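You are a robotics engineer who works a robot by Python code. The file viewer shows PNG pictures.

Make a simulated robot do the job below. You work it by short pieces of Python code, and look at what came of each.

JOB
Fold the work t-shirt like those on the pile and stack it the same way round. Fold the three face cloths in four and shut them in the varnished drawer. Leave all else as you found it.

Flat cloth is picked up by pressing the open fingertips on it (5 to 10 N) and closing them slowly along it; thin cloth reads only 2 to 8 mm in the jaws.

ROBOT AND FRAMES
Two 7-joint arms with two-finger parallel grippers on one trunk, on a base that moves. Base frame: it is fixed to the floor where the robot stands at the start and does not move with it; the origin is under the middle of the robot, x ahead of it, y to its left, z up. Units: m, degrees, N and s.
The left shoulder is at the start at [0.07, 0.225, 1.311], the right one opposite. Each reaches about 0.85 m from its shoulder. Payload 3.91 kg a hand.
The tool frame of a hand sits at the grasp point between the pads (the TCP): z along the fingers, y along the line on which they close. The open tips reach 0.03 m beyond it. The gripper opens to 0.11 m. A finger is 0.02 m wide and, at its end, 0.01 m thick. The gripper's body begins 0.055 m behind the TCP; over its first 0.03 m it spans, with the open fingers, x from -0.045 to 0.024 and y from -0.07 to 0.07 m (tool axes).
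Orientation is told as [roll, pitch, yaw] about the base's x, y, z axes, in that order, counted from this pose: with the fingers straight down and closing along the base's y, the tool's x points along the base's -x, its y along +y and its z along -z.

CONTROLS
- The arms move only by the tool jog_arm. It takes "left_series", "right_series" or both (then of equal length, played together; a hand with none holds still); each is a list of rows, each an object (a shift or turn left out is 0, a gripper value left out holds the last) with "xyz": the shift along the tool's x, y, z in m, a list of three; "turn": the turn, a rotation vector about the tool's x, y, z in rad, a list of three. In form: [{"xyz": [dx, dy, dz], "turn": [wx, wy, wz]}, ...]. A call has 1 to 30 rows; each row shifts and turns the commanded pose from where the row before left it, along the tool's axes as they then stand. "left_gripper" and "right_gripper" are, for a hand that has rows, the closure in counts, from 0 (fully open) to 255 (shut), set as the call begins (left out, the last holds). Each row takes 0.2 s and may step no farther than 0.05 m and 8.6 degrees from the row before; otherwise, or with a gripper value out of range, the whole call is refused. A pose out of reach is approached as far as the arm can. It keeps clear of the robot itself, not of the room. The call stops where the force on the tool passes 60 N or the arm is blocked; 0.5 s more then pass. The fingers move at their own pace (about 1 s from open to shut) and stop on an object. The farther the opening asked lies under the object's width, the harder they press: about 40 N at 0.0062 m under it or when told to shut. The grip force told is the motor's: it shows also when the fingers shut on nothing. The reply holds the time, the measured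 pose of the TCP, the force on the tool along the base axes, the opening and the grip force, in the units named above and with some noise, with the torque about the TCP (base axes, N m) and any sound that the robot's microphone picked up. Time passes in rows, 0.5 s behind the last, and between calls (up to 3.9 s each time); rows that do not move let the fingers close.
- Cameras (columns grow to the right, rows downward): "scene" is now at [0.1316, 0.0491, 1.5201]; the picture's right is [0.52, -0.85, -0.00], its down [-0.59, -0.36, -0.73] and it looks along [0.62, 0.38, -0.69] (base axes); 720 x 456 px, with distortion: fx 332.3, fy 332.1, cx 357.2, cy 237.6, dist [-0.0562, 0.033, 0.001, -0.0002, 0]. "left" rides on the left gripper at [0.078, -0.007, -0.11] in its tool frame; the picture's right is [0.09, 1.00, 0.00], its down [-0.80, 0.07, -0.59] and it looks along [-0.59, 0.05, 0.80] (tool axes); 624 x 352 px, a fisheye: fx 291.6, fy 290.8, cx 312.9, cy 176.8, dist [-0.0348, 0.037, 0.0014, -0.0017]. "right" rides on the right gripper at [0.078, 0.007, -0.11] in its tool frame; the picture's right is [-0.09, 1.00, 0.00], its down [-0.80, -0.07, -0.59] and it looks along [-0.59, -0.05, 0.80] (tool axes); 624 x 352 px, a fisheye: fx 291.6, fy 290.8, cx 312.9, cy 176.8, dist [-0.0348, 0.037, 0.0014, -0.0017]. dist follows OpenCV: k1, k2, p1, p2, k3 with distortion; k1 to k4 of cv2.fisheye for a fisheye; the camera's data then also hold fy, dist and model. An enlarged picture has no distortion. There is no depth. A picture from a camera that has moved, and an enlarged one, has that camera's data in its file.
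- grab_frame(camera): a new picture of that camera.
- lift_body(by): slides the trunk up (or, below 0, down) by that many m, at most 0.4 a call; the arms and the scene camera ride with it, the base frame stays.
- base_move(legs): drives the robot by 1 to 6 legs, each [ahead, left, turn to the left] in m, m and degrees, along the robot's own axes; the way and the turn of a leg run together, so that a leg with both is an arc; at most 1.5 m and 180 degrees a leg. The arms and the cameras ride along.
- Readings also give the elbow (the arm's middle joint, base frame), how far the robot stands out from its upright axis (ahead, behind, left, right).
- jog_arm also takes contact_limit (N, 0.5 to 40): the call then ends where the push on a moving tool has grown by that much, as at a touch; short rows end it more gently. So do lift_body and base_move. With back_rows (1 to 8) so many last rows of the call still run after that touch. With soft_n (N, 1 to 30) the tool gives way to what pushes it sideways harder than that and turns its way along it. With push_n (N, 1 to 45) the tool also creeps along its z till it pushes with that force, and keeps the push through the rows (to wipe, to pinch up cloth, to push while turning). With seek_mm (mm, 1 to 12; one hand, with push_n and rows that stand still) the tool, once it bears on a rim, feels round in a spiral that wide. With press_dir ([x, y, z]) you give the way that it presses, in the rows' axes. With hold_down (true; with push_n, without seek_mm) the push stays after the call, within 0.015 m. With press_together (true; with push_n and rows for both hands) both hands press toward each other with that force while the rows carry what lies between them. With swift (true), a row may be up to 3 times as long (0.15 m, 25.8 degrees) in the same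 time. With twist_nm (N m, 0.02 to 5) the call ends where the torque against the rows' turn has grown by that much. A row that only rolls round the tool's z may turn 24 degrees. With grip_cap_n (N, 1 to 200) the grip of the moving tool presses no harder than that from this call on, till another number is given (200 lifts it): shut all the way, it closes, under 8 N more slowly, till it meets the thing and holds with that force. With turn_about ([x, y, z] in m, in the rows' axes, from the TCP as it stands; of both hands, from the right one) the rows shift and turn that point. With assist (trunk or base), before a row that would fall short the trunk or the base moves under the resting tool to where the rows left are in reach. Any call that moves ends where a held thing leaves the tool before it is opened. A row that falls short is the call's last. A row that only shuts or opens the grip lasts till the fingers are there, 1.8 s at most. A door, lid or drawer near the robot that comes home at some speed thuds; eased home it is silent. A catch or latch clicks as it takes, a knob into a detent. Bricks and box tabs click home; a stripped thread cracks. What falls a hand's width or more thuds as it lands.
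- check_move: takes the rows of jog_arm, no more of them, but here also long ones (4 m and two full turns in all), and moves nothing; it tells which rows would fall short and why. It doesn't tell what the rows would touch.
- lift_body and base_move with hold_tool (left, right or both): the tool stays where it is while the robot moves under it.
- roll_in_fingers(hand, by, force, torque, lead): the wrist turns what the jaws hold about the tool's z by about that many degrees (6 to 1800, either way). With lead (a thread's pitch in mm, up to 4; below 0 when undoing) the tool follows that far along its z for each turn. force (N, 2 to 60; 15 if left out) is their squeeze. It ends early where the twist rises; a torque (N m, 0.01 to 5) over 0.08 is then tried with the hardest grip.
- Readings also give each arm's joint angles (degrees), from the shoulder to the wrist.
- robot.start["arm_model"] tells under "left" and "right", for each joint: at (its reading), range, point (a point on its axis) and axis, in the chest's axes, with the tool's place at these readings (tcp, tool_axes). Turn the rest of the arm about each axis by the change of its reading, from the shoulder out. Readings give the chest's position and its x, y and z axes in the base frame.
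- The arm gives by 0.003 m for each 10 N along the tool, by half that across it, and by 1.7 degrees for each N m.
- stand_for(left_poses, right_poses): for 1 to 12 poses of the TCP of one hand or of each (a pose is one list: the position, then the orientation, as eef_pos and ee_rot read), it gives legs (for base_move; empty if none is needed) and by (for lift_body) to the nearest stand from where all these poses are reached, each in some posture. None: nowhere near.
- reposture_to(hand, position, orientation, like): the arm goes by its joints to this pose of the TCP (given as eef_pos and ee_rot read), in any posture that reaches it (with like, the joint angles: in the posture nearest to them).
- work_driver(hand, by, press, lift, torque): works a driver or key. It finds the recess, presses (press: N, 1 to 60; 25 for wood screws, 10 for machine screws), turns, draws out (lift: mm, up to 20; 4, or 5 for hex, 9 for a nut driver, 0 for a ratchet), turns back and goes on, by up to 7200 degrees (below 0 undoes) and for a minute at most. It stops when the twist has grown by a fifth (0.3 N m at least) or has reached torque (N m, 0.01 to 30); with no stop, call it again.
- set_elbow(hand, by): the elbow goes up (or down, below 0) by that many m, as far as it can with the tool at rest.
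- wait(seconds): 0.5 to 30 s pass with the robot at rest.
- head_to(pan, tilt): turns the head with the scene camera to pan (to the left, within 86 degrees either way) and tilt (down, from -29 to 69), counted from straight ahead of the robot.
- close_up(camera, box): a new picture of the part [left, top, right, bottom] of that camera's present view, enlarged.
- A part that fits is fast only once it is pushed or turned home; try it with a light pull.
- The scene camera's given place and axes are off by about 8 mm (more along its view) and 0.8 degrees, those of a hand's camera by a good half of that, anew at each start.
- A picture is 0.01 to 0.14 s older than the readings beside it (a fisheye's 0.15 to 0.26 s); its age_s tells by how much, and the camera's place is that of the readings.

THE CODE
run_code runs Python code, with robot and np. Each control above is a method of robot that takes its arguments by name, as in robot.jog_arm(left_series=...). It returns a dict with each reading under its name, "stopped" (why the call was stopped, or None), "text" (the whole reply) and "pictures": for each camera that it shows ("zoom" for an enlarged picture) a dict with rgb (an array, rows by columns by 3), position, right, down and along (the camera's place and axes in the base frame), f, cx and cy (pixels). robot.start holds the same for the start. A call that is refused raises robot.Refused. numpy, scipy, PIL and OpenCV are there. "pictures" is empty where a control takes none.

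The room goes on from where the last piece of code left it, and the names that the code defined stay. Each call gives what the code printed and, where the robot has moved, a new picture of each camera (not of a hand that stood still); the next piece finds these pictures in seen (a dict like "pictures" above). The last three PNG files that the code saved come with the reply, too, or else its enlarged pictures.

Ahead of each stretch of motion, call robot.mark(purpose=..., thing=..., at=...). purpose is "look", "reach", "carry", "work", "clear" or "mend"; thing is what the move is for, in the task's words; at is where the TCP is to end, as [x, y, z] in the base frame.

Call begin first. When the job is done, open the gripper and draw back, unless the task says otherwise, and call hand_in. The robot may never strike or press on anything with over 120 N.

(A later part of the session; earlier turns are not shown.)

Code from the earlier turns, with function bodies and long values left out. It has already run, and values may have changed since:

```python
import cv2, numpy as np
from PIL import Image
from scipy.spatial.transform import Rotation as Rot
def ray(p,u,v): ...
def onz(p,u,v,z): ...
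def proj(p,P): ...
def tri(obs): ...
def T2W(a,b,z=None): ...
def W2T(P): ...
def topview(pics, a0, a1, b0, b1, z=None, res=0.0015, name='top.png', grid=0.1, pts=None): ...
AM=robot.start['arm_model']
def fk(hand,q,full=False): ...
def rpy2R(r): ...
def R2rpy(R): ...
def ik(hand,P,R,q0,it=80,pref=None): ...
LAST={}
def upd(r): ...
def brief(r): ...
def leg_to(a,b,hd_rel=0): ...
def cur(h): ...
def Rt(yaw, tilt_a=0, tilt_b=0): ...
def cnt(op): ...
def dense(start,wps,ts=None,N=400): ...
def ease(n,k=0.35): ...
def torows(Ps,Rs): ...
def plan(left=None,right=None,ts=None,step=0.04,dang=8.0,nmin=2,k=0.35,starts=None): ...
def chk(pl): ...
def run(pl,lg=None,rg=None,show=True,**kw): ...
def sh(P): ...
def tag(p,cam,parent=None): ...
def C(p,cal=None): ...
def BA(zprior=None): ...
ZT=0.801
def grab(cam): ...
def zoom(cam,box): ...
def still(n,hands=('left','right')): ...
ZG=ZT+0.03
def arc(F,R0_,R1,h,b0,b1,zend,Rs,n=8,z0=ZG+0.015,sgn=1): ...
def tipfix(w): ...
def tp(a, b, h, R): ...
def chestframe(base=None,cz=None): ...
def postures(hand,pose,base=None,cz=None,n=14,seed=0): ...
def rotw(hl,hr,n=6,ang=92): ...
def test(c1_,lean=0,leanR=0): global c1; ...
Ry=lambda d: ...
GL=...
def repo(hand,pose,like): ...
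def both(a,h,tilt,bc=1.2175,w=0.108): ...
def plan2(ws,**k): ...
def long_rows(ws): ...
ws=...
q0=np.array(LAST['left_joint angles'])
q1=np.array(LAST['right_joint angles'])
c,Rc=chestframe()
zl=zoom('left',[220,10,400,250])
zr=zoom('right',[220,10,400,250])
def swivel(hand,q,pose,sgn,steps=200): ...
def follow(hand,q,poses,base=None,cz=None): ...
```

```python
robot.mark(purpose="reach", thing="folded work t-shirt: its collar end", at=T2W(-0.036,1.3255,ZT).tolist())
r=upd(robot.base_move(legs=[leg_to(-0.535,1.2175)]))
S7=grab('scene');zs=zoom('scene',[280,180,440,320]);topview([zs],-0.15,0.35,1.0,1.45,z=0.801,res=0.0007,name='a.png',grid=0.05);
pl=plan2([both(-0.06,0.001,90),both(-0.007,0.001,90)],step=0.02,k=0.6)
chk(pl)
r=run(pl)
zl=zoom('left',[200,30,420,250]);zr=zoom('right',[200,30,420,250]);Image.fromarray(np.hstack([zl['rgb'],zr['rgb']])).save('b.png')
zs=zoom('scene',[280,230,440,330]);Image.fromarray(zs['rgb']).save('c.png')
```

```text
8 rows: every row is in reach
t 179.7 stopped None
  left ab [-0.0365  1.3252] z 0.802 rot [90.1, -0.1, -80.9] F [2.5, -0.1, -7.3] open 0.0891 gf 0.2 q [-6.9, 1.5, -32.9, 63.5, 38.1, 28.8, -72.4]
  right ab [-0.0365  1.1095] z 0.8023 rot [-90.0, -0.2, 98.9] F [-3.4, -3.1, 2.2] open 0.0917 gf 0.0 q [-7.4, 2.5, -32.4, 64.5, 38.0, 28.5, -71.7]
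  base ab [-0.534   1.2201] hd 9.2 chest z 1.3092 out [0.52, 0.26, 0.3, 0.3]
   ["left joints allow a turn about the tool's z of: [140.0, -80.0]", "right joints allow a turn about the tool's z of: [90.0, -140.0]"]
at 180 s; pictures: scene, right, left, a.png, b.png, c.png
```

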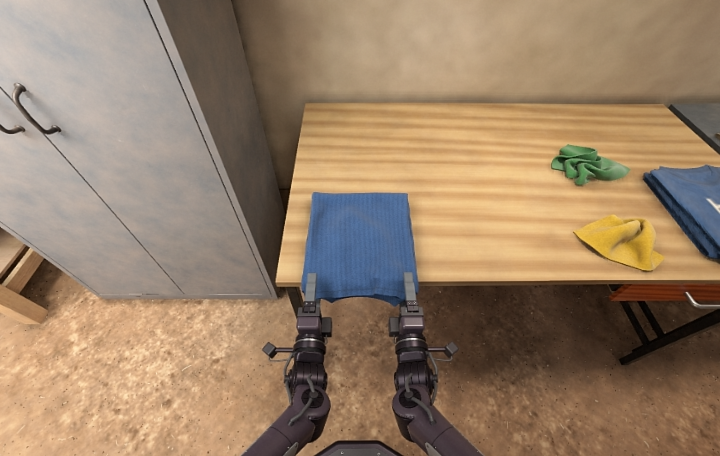

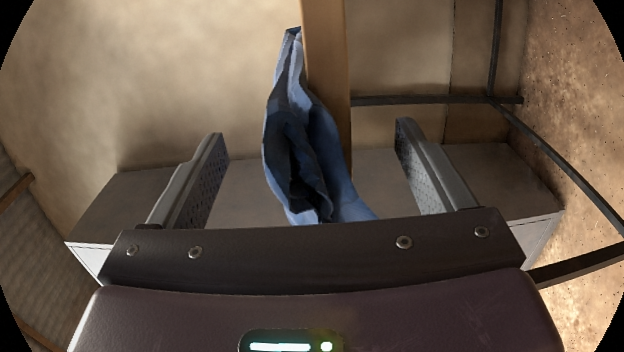

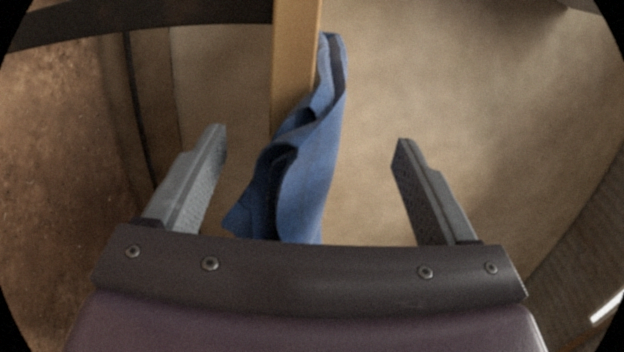

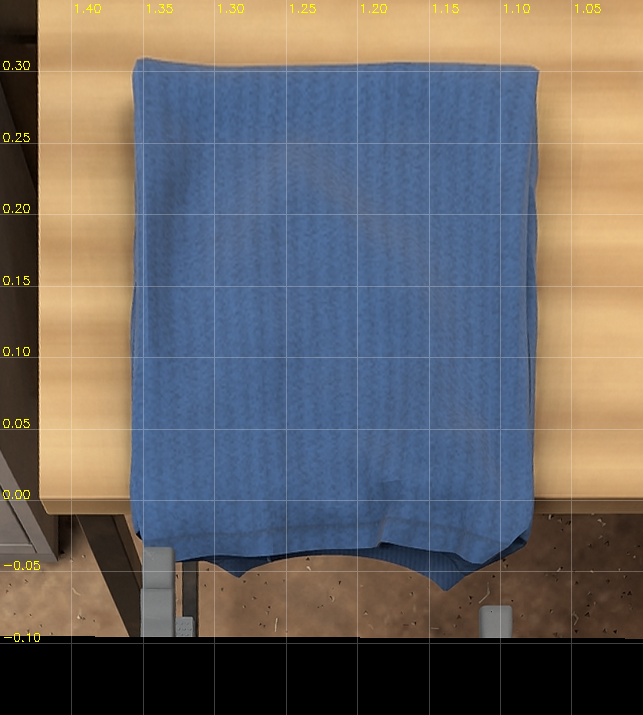

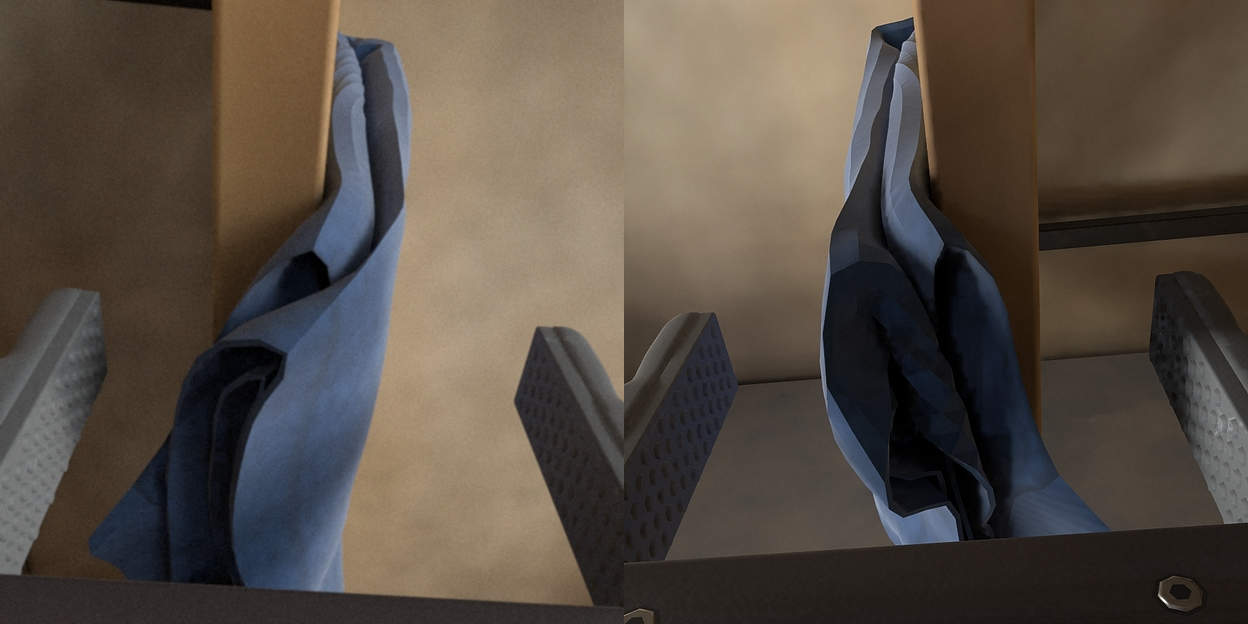

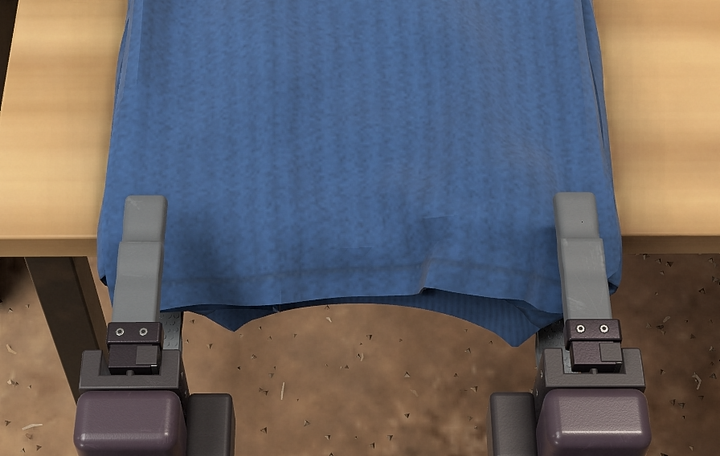

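```python
r=run(still(7),lg=255,rg=255,grip_cap_n=30)
robot.mark(purpose="carry", thing="folded work t-shirt to the pile", at=T2W(0.35,0.29,ZG+0.06).tolist())
if min(LAST['left_opening'],LAST['right_opening'])<0.02 and max(LAST['left_opening'],LAST['right_opening'])<0.02:
    pl=plan2([both(-0.007,0.04,88),both(0.005,0.14,78)],step=0.022,k=0.5)
    r=run(pl)
    zs=zoom('scene',[260,150,460,310])
```

```text
t 184.0 stopped None
  left ab [-0.0362  1.3253] z 0.8034 rot [90.4, -0.1, -80.8] F [2.5, -1.4, -4.0] open 0.0059 gf 29.7 q [-6.8, 1.4, -32.8, 63.3, 38.2, 29.1, -72.3]
  right ab [-0.0365  1.1095] z 0.8036 rot [-90.2, 0.1, 98.9] F [-3.7, -2.3, 4.9] open 0.0069 gf 32.0 q [-7.4, 2.6, -32.5, 64.5, 38.1, 28.4, -72.0]
  base ab [-0.534   1.2201] hd 9.2 chest z 1.3092 out [0.53, 0.26, 0.3, 0.3]
   ["left joints allow a turn about the tool's z of: [140.0, -80.0]", "right joints allow a turn about the tool's z of: [90.0, -140.0]"]
t 186.7 stopped None
  left ab [-0.0237  1.3254] z 0.9456 rot [78.0, 0.0, -81.5] F [2.3, -2.9, -7.4] open 0.0059 gf 29.4 q [-13.4, 12.0, -35.1, 105.7, 35.5, -11.2, -87.2]
  right ab [-0.0244  1.1091] z 0.9455 rot [-77.8, 0.0, 99.1] F [-2.9, -1.2, 0.2] open 0.0069 gf 31.5 q [-14.1, 12.8, -34.2, 106.4, 35.6, -11.5, -86.7]
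  base ab [-0.534   1.2201] hd 9.2 chest z 1.3091 out [0.54, 0.26, 0.34, 0.35]
   ["left joints allow a turn about the tool's z of: [100.0, -90.0]", "right joints allow a turn about the tool's z of: [90.0, -100.0]"]
at 187 s; pictures: scene, right, left, 237_zoom.png
```

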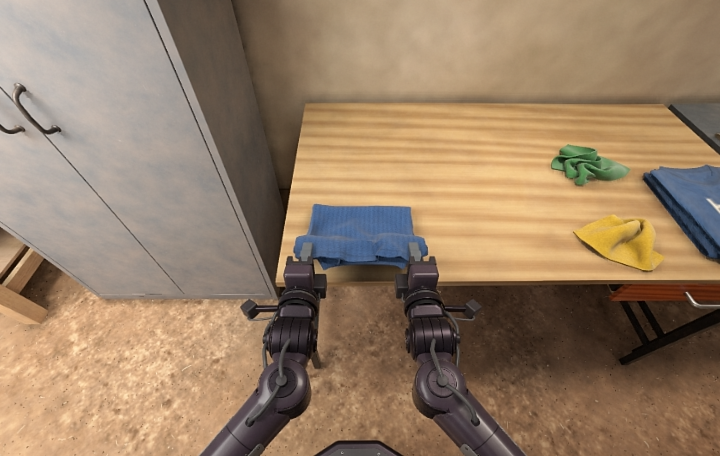

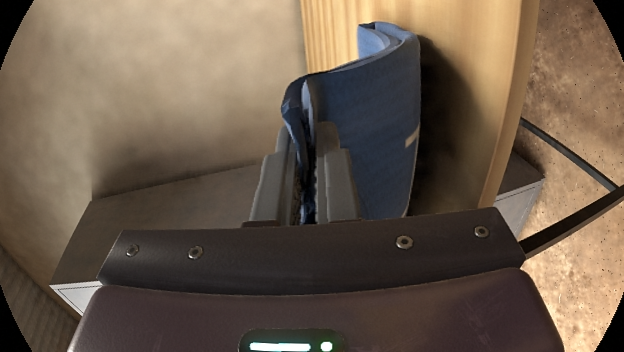

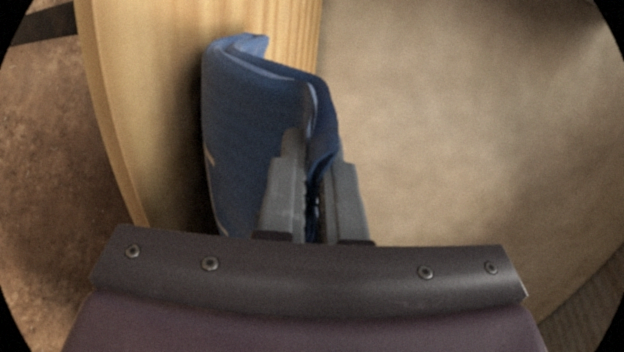

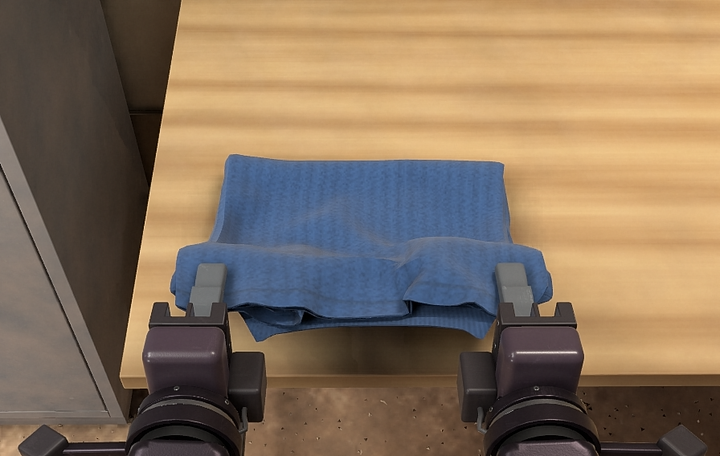

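```python
pl=plan2([both(0.04,0.26,65),both(0.075,0.33,58),both(0.07,0.41,52)],step=0.025,k=0.6)
r=robot.check_move(**pl);print(len(pl['left_series']),r['text'])
if 'every row is in reach' in r['text']:
    r=run(pl)
    zs=zoom('scene',[240,100,480,300]);HL7=grab('left')
```

```text
21 every row is in reach
t 194.6 stopped None
  left ab [0.0473 1.3248] z 1.2297 rot [51.8, 0.1, -80.8] F [1.8, -0.1, -4.8] open 0.0059 gf 29.1 q [52.7, 22.1, -52.8, 113.6, 66.4, -104.9, -100.9]
  right ab [0.0477 1.1083] z 1.2289 rot [-51.9, -0.1, 98.7] F [-1.2, 1.7, 1.6] open 0.0069 gf 31.7 q [51.3, 23.2, -51.2, 114.6, 66.8, -104.6, -102.1]
  base ab [-0.534   1.2201] hd 9.2 chest z 1.3096 out [0.61, 0.26, 0.4, 0.4]
   ["left joints allow a turn about the tool's z of: [140.0, -40.0]", "right joints allow a turn about the tool's z of: [40.0, -140.0]"]
at 195 s; pictures: scene, right, left, 242_zoom.png
```

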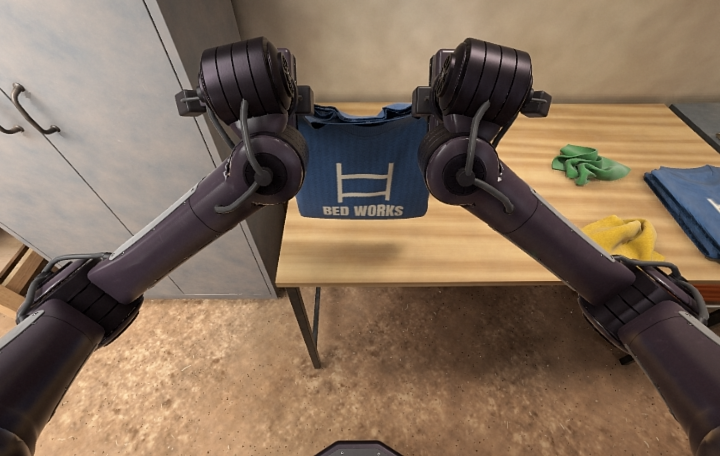

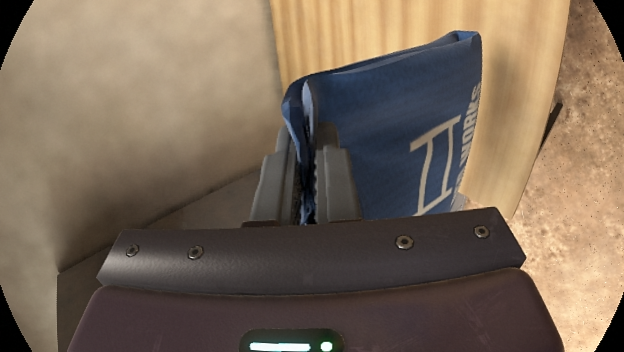

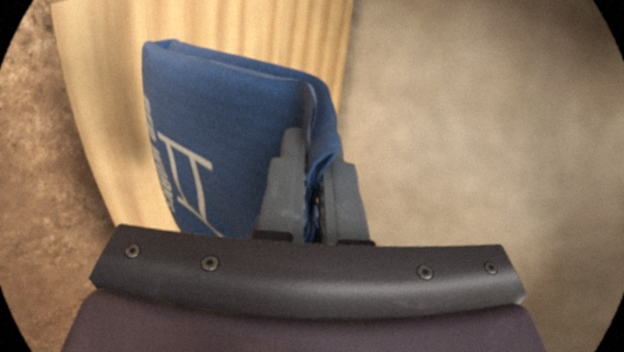

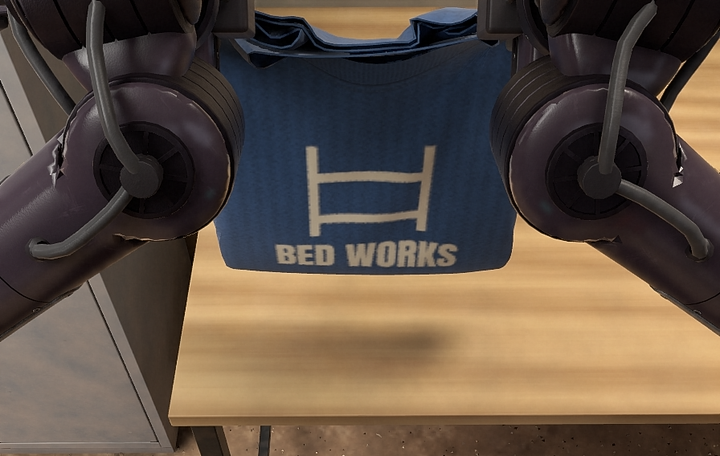

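```python
HR7=grab('right')
print('bottom L',sh(tri([(zs,226,268),(HL7,143,44)])),'bottom R',sh(tri([(zs,506,266),(HR7,481,34)])))
r=robot.base_move(legs=[leg_to(-0.545,0.184)]);brief(r)
S8=grab('scene');HL8=grab('left');HR8=grab('right');zs=zoom('scene',[260,150,460,310])
topview([S8,zs],-0.05,0.45,-0.05,0.45,z=0.836,res=0.0008,name='a.png',grid=0.05);
topview([HR8],-0.05,0.45,-0.1,0.4,z=0.836,res=0.0008,name='b.png',grid=0.05);
topview([HL8],-0.05,0.45,-0.05,0.45,z=0.836,res=0.0008,name='c.png',grid=0.05);
```

```text
bottom L (array([0.0837, 1.3473]), np.float64(0.9495), array([0.0011, 0.0011])) bottom R (array([0.0819, 1.0741]), np.float64(0.9515), array([0.0006, 0.0006]))
t 201.3 stopped None
  left ab [0.0387 0.2946] z 1.2296 rot [51.8, 0.0, -80.7] F [2.5, -1.0, -3.0] open 0.0059 gf 29.7 q [52.6, 22.1, -52.8, 113.6, 66.4, -104.9, -101.0]
  right ab [0.0392 0.0778] z 1.2291 rot [-51.9, 0.0, 98.8] F [-3.2, -0.9, 2.7] open 0.0069 gf 31.7 q [51.4, 23.2, -51.3, 114.6, 66.8, -104.6, -102.1]
  base ab [-0.5445  0.1865] hd 9.2 chest z 1.3096 out [0.61, 0.26, 0.4, 0.4]
at 202 s; pictures: scene, right, left, a.png, b.png, c.png
```

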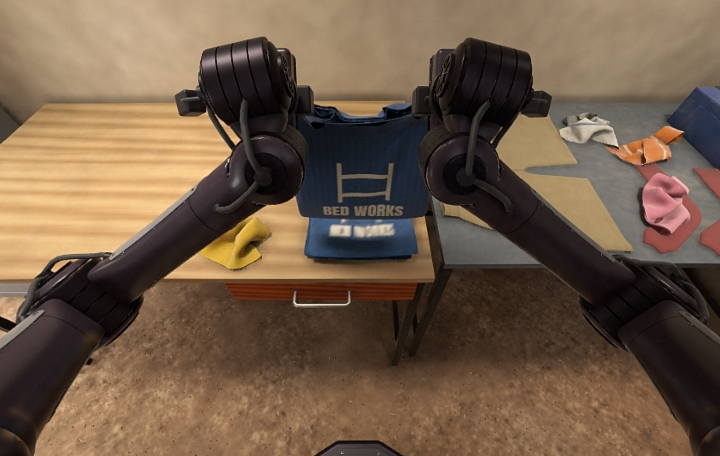

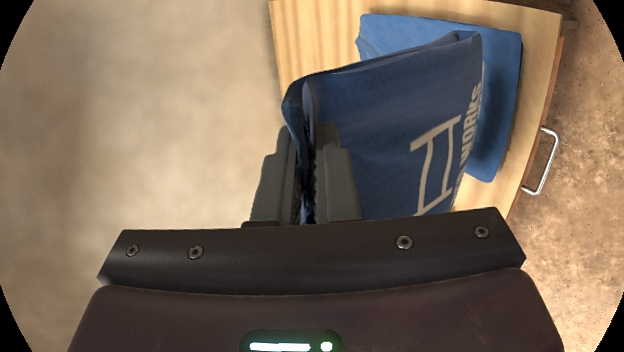

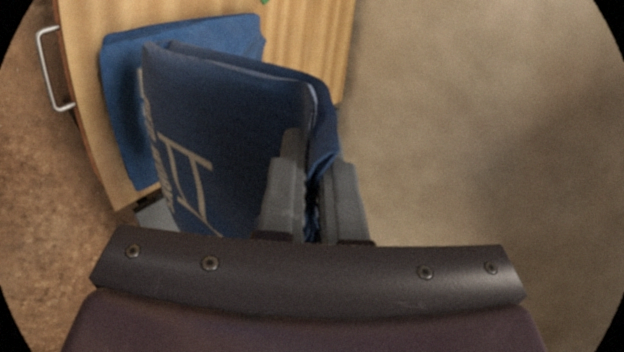

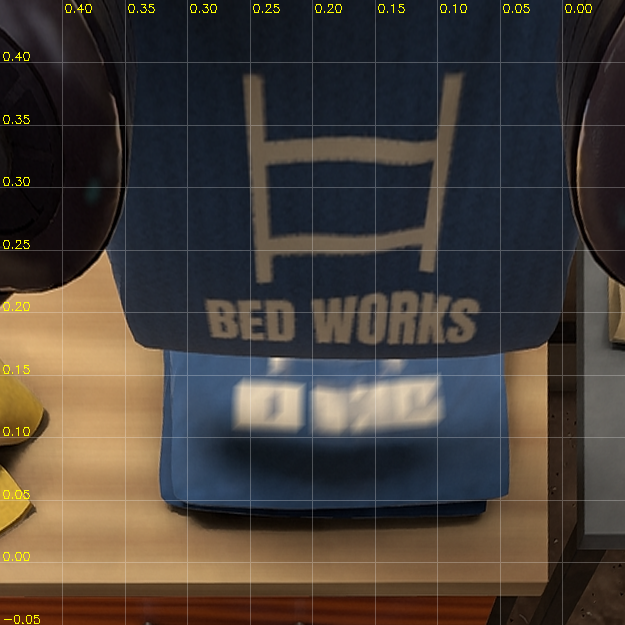

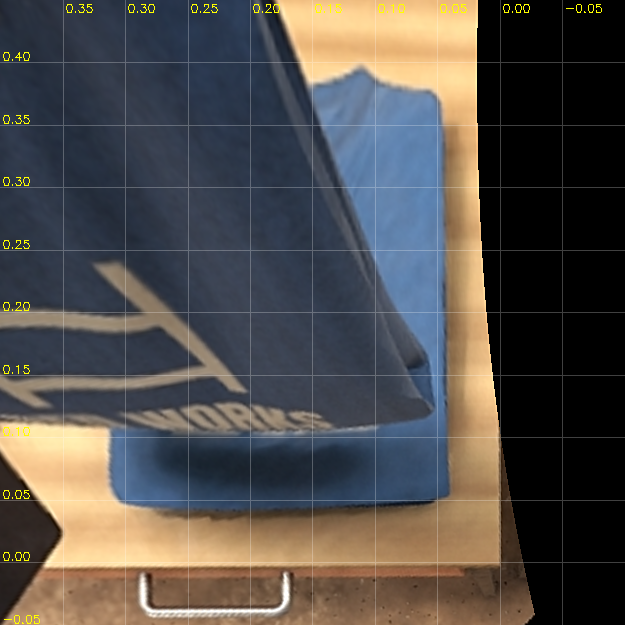

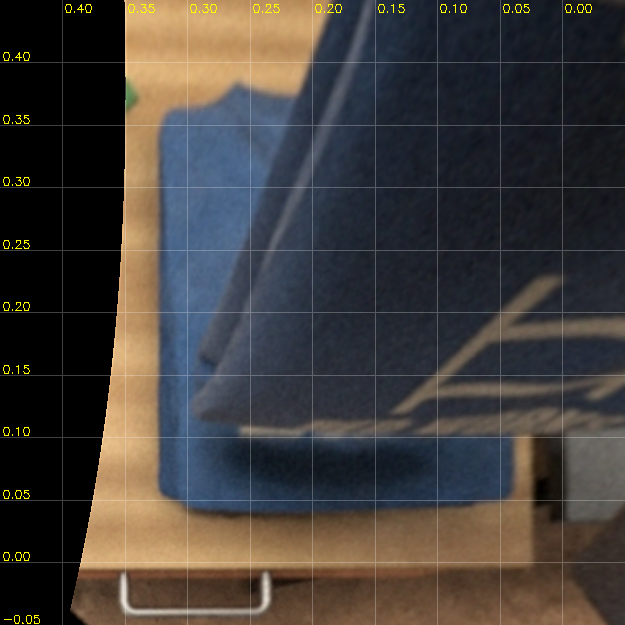

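```python
B=lambda a,h,t:both(a,h,t,bc=0.187)
ws=[B(0.035,0.355,50),B(0.032,0.315,46),B(0.07,0.292,42),B(0.13,0.252,38)]
pl=plan2(ws,step=0.013,k=0.4)
print(robot.check_move(**long_rows(ws+[B(0.21,0.185,35)]))['text'])
r=robot.check_move(**pl);print(len(pl['left_series']),r['text'])
if 'every row is in reach' in r['text']:
    r=run(pl)
    S8=grab('scene');HL8=grab('left');HR8=grab('right');zs=zoom('scene',[260,150,460,310])
    topview([S8,zs],-0.05,0.45,-0.05,0.45,z=0.845,res=0.0008,name='a.png',grid=0.05);
```

```text
every row is in reach
28 every row is in reach
t 212.9 stopped None
  left ab [0.1113 0.2948] z 1.0764 rot [38.0, -0.1, -81.0] F [1.3, -2.1, -2.8] open 0.0059 gf 29.5 q [33.3, -4.4, -25.8, 88.6, 55.1, -82.8, -119.6]
  right ab [0.1113 0.0781] z 1.0764 rot [-38.3, -0.3, 99.0] F [-2.5, 1.0, 1.8] open 0.0069 gf 32.1 q [32.7, -4.0, -24.8, 89.6, 55.7, -82.7, -120.7]
  base ab [-0.5445  0.1863] hd 9.2 chest z 1.3095 out [0.68, 0.26, 0.28, 0.28]
   ["left joints allow a turn about the tool's z of: [250.0, -40.0]", "right joints allow a turn about the tool's z of: [40.0, -250.0]"]
at 214 s; pictures: scene, right, left, a.png
```

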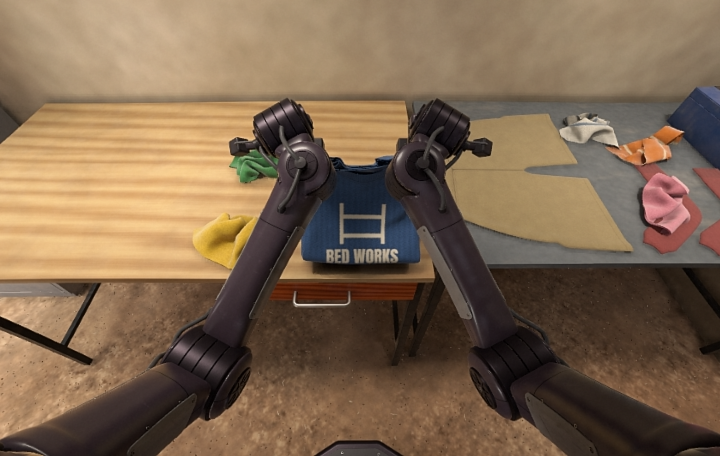

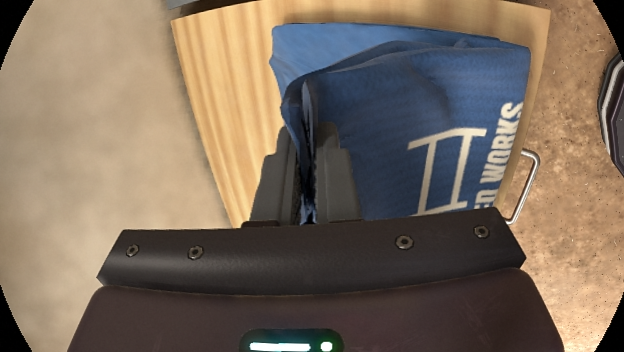

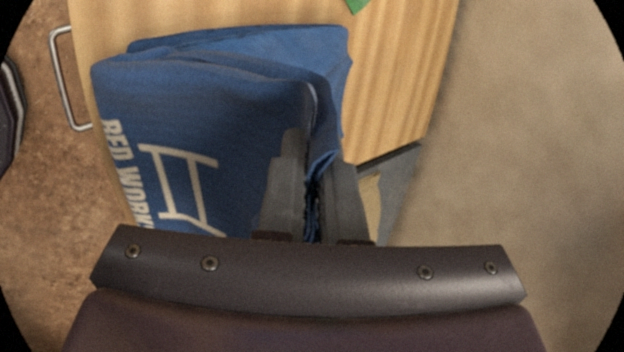

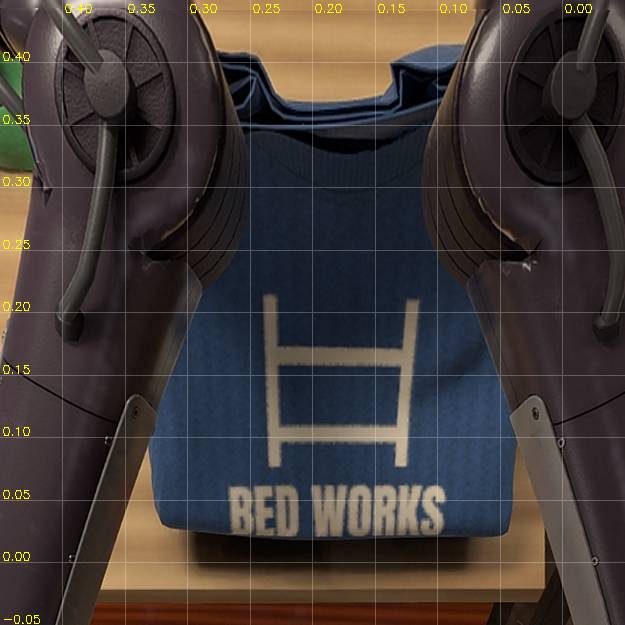

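```python
r=run(plan2([B(0.205,0.19,35)],step=0.016,k=0.4),show=False)
r=robot.base_move(legs=[leg_to(-0.26,0.187)],hold_tool='both');brief(r)
ws=[B(0.27,0.135,15),B(0.315,0.09,-2),B(0.333,0.066,-12)]
pl=plan2(ws,step=0.014,k=0.4)
r=robot.check_move(**pl);print(len(pl['left_series']),r['text'])
if 'every row is in reach' in r['text']:
    r=run(pl)
    S8=grab('scene');HL8=grab('left');HR8=grab('right');zs=zoom('scene',[260,230,460,400])
    topview([S8,zs],-0.05,0.45,-0.05,0.45,z=0.85,res=0.0008,name='a.png',grid=0.05);
```

```text
t 227.3 stopped None
  left ab [0.1912 0.2948] z 1.0163 rot [35.0, 0.3, -81.0] F [1.4, 0.2, -1.8] open 0.0059 gf 29.2 q [26.9, 34.5, -67.9, 126.7, 68.6, -94.8, -86.9]
  right ab [0.1909 0.0788] z 1.0153 rot [-34.7, 0.0, 98.9] F [-0.2, 0.1, 0.9] open 0.0069 gf 31.4 q [24.8, 34.6, -65.7, 127.1, 68.9, -94.3, -88.5]
  base ab [-0.2527  0.1839] hd 9.1 chest z 1.3098 out [0.47, 0.26, 0.45, 0.45]
20 every row is in reach
t 232.4 stopped None
  left ab [0.3398 0.2944] z 0.8966 rot [-11.9, -0.1, -81.1] F [-0.3, -1.4, -0.1] open 0.0059 gf 29.4 q [44.0, -10.2, -17.0, 43.5, 42.3, -102.5, -113.9]
  right ab [0.3386 0.0786] z 0.8967 rot [11.8, 0.1, 99.1] F [-0.3, 0.8, 0.3] open 0.0069 gf 31.4 q [43.2, -9.2, -17.6, 45.1, 42.9, -103.3, -114.6]
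  base ab [-0.2528  0.1839] hd 9.1 chest z 1.3098 out [0.69, 0.26, 0.29, 0.29]
   ["left joints allow a turn about the tool's z of: [150.0, -310.0]", "right joints allow a turn about the tool's z of: [310.0, -160.0]"]
at 233 s; pictures: scene, right, left, a.png
```

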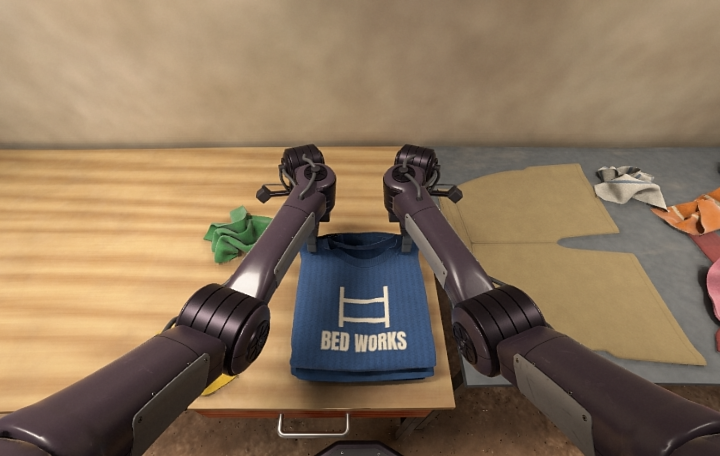

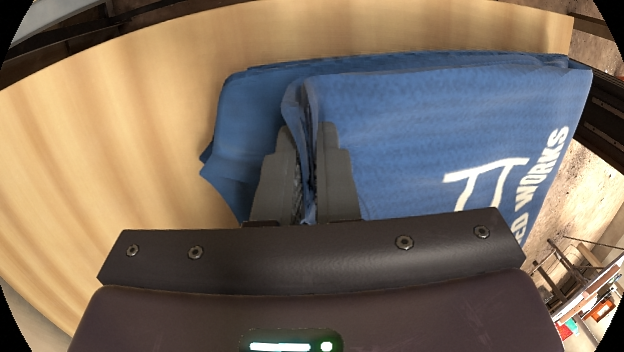

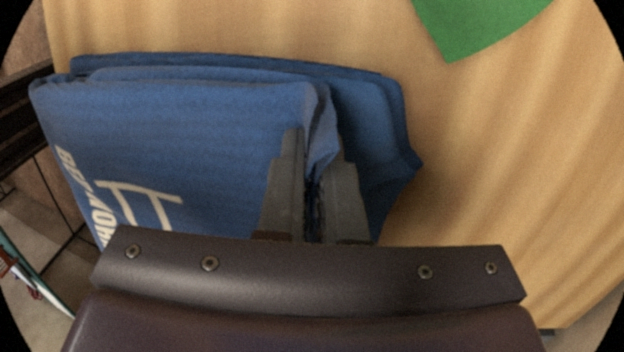

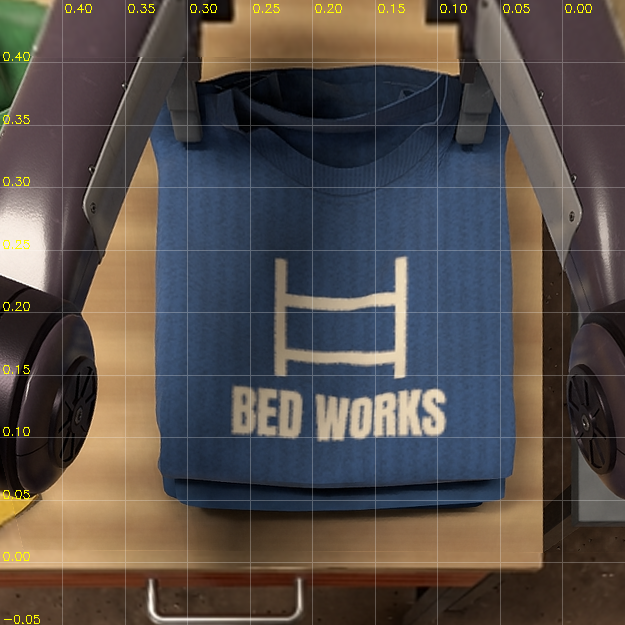

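```python
r=run(plan2([B(0.337,0.059,-12)],nmin=2),show=False)
robot.mark(purpose="clear", thing="folded work t-shirt", at=T2W(0.40,0.29,ZT+0.16).tolist())
ws=[B(0.343,0.060,-8),B(0.375,0.060,0),B(0.40,0.062,6),B(0.405,0.13,12)]
pl=plan2(ws,ts=[0.3,0.55,0.75,1],step=0.02,nmin=16,k=0.2)
r=robot.check_move(**pl);print(len(pl['left_series']),r['text'])
if 'every row is in reach' in r['text']:
    r=run(pl,lg=cnt(0.028),rg=cnt(0.028))
    S8=grab('scene');HL8=grab('left');HR8=grab('right');zs=zoom('scene',[260,210,460,400])
    topview([S8,zs],-0.05,0.45,-0.05,0.45,z=0.85,res=0.0008,name='a.png',grid=0.05);
```

```text
17 every row is in reach
t 238.2 stopped None
  left ab [0.3993 0.296 ] z 0.9596 rot [11.7, 0.3, -80.9] F [1.0, -0.1, -1.8] open 0.0281 gf 0.0 q [40.7, -9.7, -17.8, 59.8, 47.5, -90.1, -117.3]
  right ab [0.3982 0.0782] z 0.9596 rot [-12.4, -0.2, 98.9] F [0.7, 0.6, -0.8] open 0.0281 gf 0.0 q [39.3, -8.9, -17.1, 62.2, 46.3, -90.1, -116.9]
  base ab [-0.2528  0.1839] hd 9.1 chest z 1.3098 out [0.7, 0.26, 0.29, 0.29]
   ["left joints allow a turn about the tool's z of: [240.0, -40.0]", "right joints allow a turn about the tool's z of: [50.0, -240.0]"]
at 238 s; pictures: scene, right, left, a.png
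```

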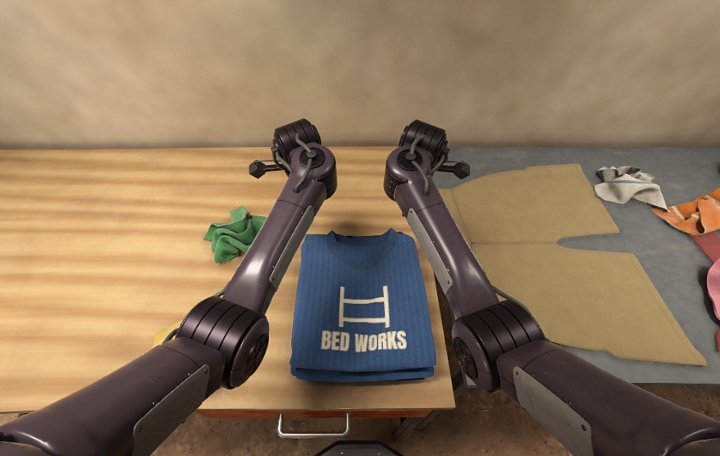

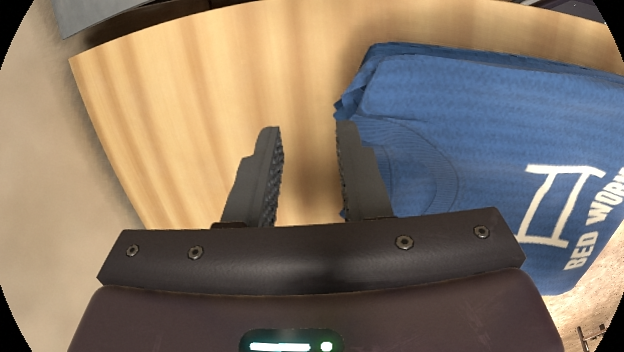

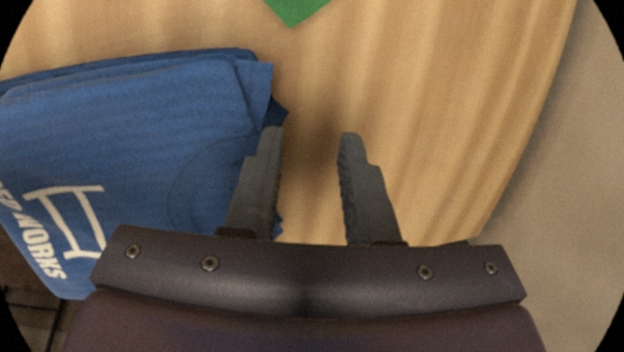

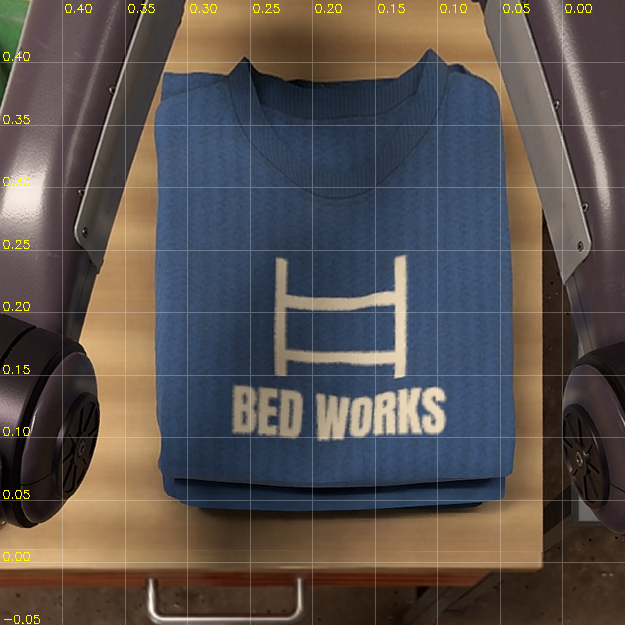

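```python
za=zoom('scene',[585,150,720,240]);zb=zoom('scene',[190,195,290,270]);zc=zoom('scene',[650,230,720,370])
```

```text
at 238 s; pictures: 282_zoom.png, 284_zoom.png, 286_zoom.png
```

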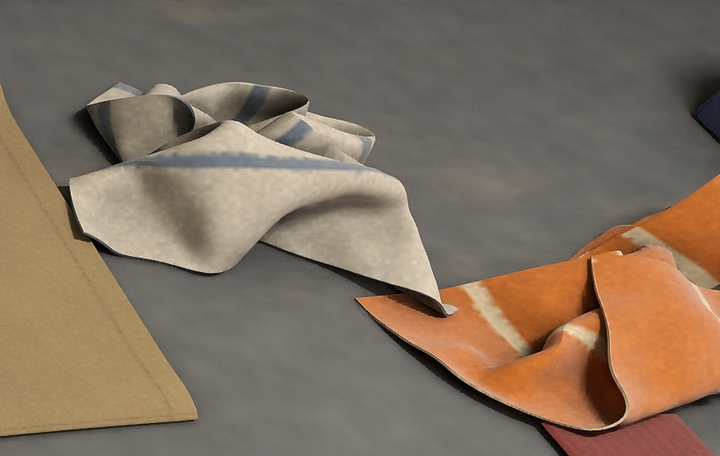

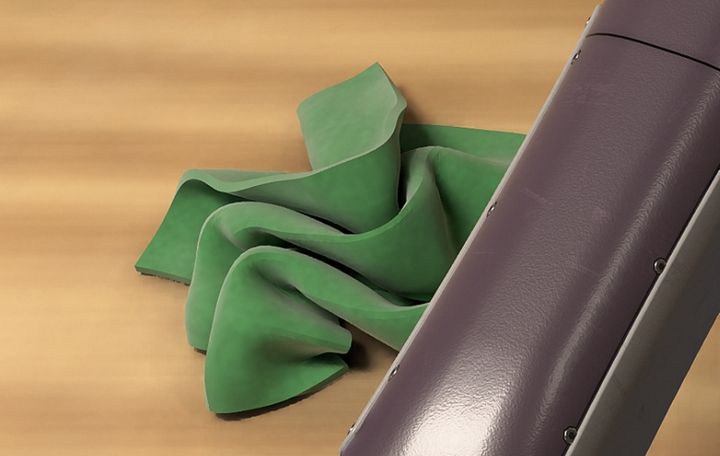

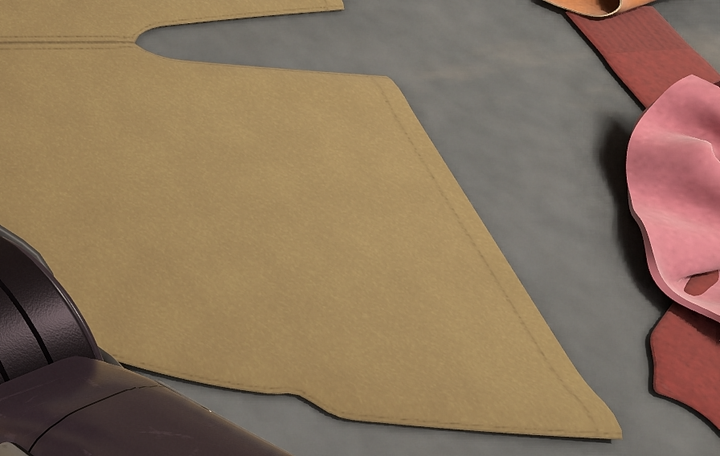

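```python
robot.mark(purpose="reach", thing="yellow face cloth", at=T2W(0.15,0.62,ZG).tolist())
pl=plan(left=[tp(0.27,0.36,0.15,Rt(-90,tilt_a=15))],right=[tp(0.27,-0.04,0.15,Rt(90,tilt_a=15))],step=0.045)
chk(pl);r=run(pl,show=False)
r=robot.base_move(legs=[leg_to(-0.28,0.60)]);brief(r)
S9=grab('scene');HL9=grab('left');HR9=grab('right')
zy=zoom('scene',[320,290,450,400]);zg=zoom('scene',[335,195,455,275]);wl_=zoom('left',[60,0,560,240]);
```

```text
6 rows: every row is in reach
t 243.7 stopped None
  left ab [0.2333 0.7806] z 0.98 rot [14.9, -0.2, -80.8] F [2.0, -0.8, -2.3] open 0.0281 gf 0.1 q [19.6, 15.5, -32.2, 103.7, 60.8, -108.1, -117.3]
  right ab [0.2342 0.3817] z 0.9816 rot [-14.8, 0.0, 98.8] F [-0.1, 0.1, 0.4] open 0.0281 gf 0.1 q [15.7, 16.3, -21.6, 105.1, 58.4, -108.1, -124.6]
  base ab [-0.2849  0.6082] hd 9.0 chest z 1.3098 out [0.56, 0.26, 0.37, 0.37]
at 244 s; pictures: scene, right, left, 294_zoom.png, 296_zoom.png, 298_zoom.png
```

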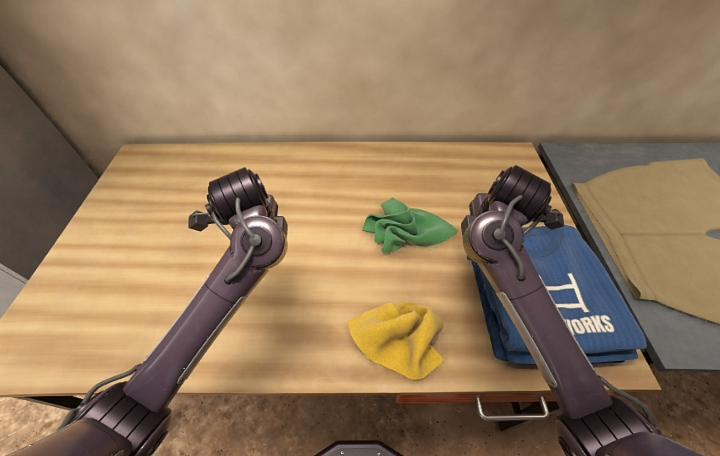

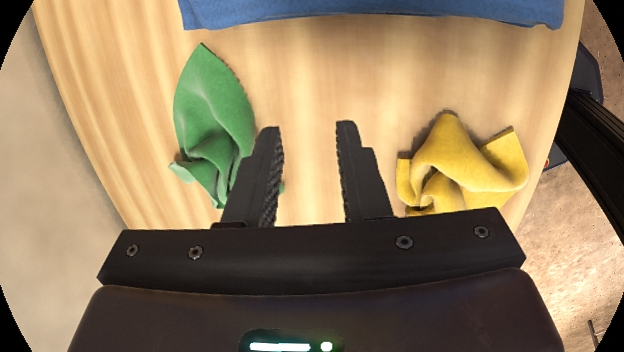

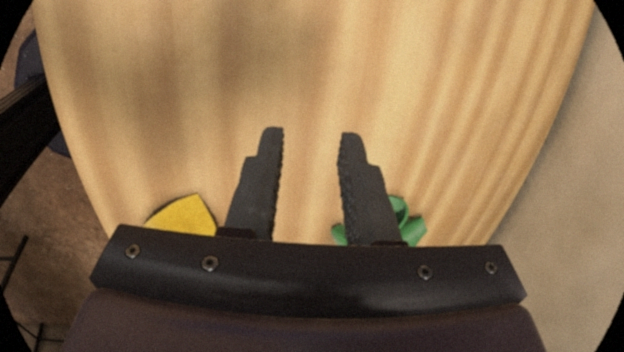

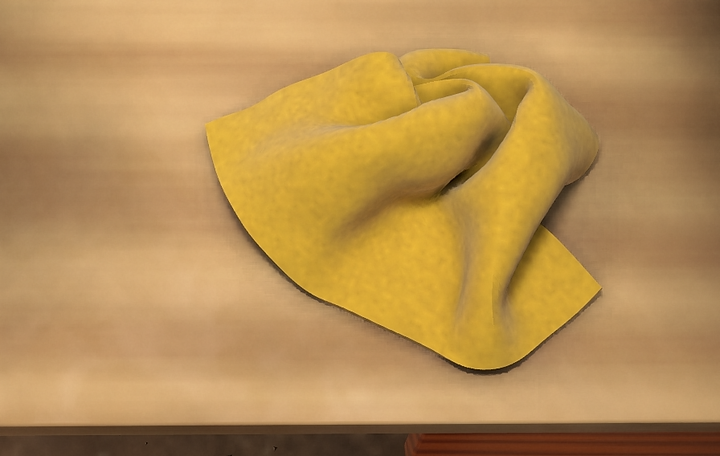

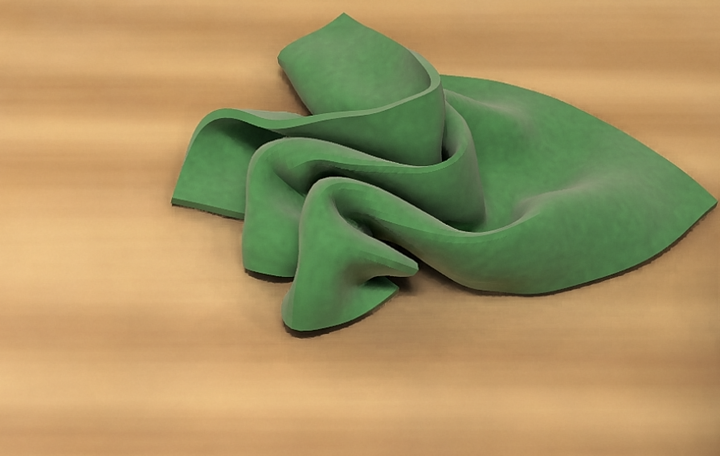

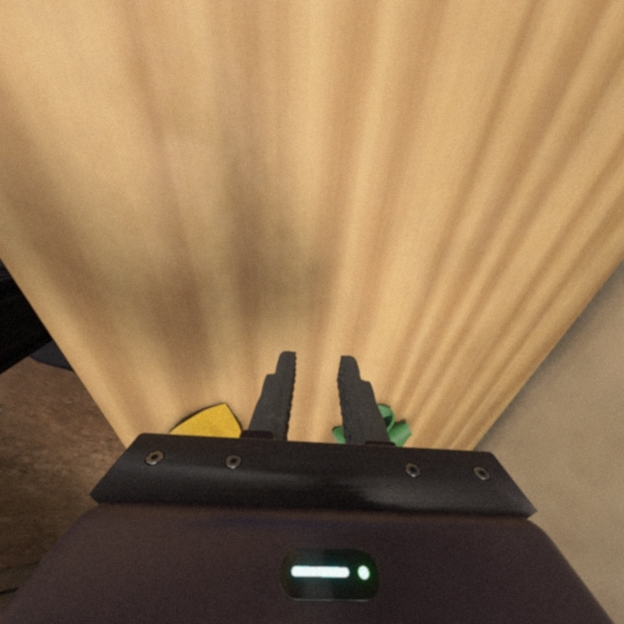

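```python
print('A',sh(tri([(zy,206,125),(HL9,198,194)])),'B',sh(tri([(zy,602,290),(HR9,513,126)])))
edge=[(206,125),(212,160),(230,205),(265,255),(305,290),(360,315),(420,345),(460,367),(490,370),(520,358),(560,328),(602,290)]
E=np.array([W2T(onz(zy,*p,ZT+0.008)) for p in edge]);print(E,np.linalg.norm(np.diff(E,axis=0),axis=1).sum())
topview([zy],0.0,0.25,0.38,0.68,z=0.806,res=0.0004,name='a.png',grid=0.025);
zr=zoom('right',[370,80,560,230]);Image.fromarray(zr['rgb']).save('b.png')
zr2=zoom('right',[140,30,320,230]);Image.fromarray(zr2['rgb']).save('c.png')
```

```text
A (array([0.1524, 0.6332]), np.float64(0.8085), array([0.0009, 0.0009])) B (array([0.063 , 0.4316]), np.float64(0.8066), array([0.001, 0.001]))
[[0.1514 0.6336]
 [0.1316 0.6302]
 [0.1072 0.6205]
 [0.0811 0.6025]
 [0.0635 0.5825]
 [0.0512 0.5555]
 [0.0368 0.5268]
 [0.0265 0.5081]
 [0.0251 0.4937]
 [0.0306 0.4784]
 [0.0446 0.4568]
 [0.063  0.433 ]] 0.2743976867798606
at 244 s; pictures: a.png, b.png, c.png
```

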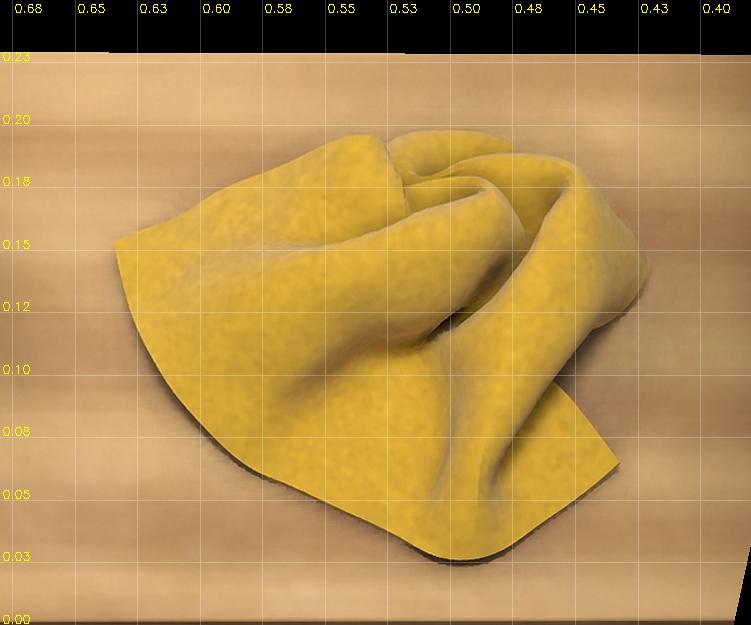

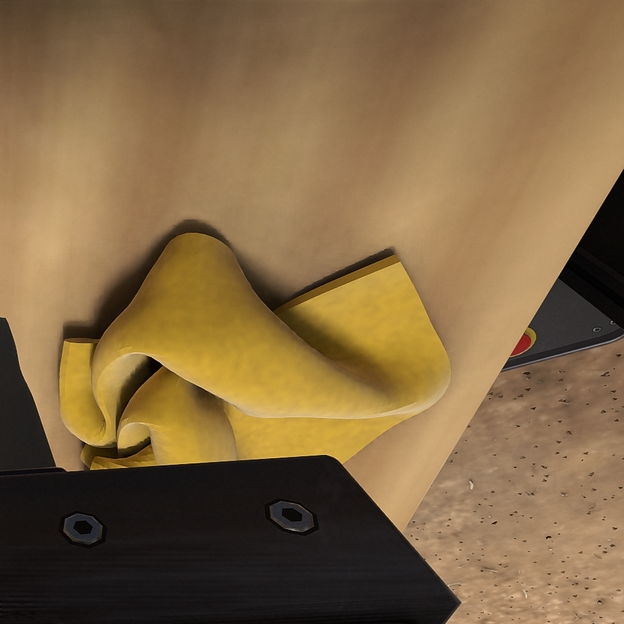

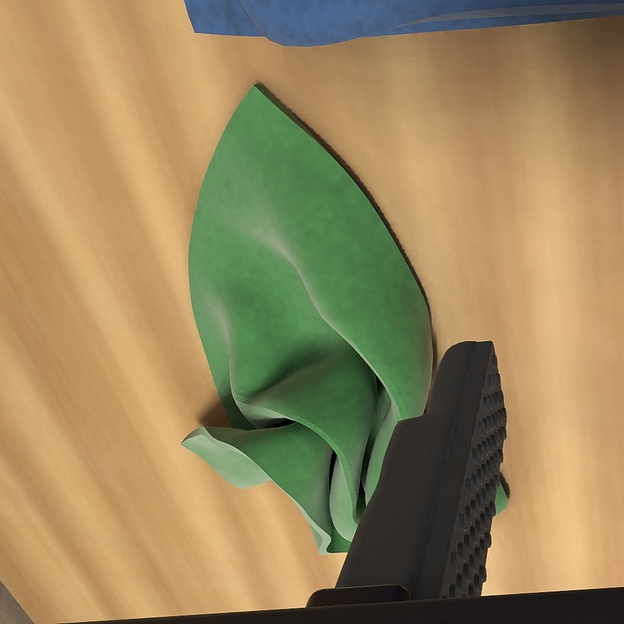

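```python
def unit(v): v=np.array(v,float);return v/np.linalg.norm(v)
def ang(v): return np.degrees(np.arctan2(v[1],v[0]))
A=np.array([0.152,0.633]);eA=unit([-0.96,-0.28]);nA=unit([0.30,-0.95])
Bc=np.array([0.064,0.432]);eB=unit([-0.61,0.79]);nB=unit([0.79,0.61])
opA=0.04;opB=0.036
gA=A+0.019*eA+(0.005+opA/2)*nA;gB=Bc+0.015*eB+(0.003+opB/2)*nB
yA=ang(nA)-90;yB=ang(nB)+90;print(gA,gB,yA,yB)
wl=[tp(*gA,0.07,Rt(yA+10)),tp(*gA,0.03,Rt(yA)),tp(*gA,0.014,Rt(yA))]
wr=[tp(*(gB-0.015*nB),0.07,Rt(yB-5)),tp(*(gB-0.015*nB),0.022,Rt(yB)),tp(*(gB-0.004*nB),0.011,Rt(yB))]
pl=plan(left=wl,right=wr,ts=[0.68,0.88,1],step=0.04,k=0.4)
r=robot.check_move(**pl);print(len(pl['left_series']),r['text'])
if 'every row is in reach' in r['text']:
    r=run(pl,lg=cnt(opA),rg=cnt(opB))
    zl=zoom('left',[210,50,410,220]);zr=zoom('right',[210,50,410,220]);Image.fromarray(np.hstack([zl['rgb'],zr['rgb']])).save('b.png')
```

```text
[0.1413 0.6038] [0.0715 0.4567] -162.47443162627712 127.67359333983046
17 every row is in reach
t 248.2 stopped None
  left ab [0.1415 0.6032] z 0.8447 rot [0.0, 0.2, -153.5] F [1.8, -0.9, 0.0] open 0.0399 gf 0.0 q [8.5, -3.1, -40.2, 87.6, 26.7, -96.5, -149.0]
  right ab [0.0679 0.4531] z 0.8424 rot [0.1, -0.1, 136.5] F [-2.2, 0.4, 0.3] open 0.036 gf 0.0 q [-9.8, 13.9, -30.9, 110.6, 53.2, -98.2, -147.2]
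  base ab [-0.2848  0.6083] hd 9.0 chest z 1.3102 out [0.52, 0.26, 0.29, 0.36]
   ["left joints allow a turn about the tool's z of: [70.0, -130.0]", "right joints allow a turn about the tool's z of: [90.0, -90.0]"]
at 248 s; pictures: scene, right, left, b.png
```

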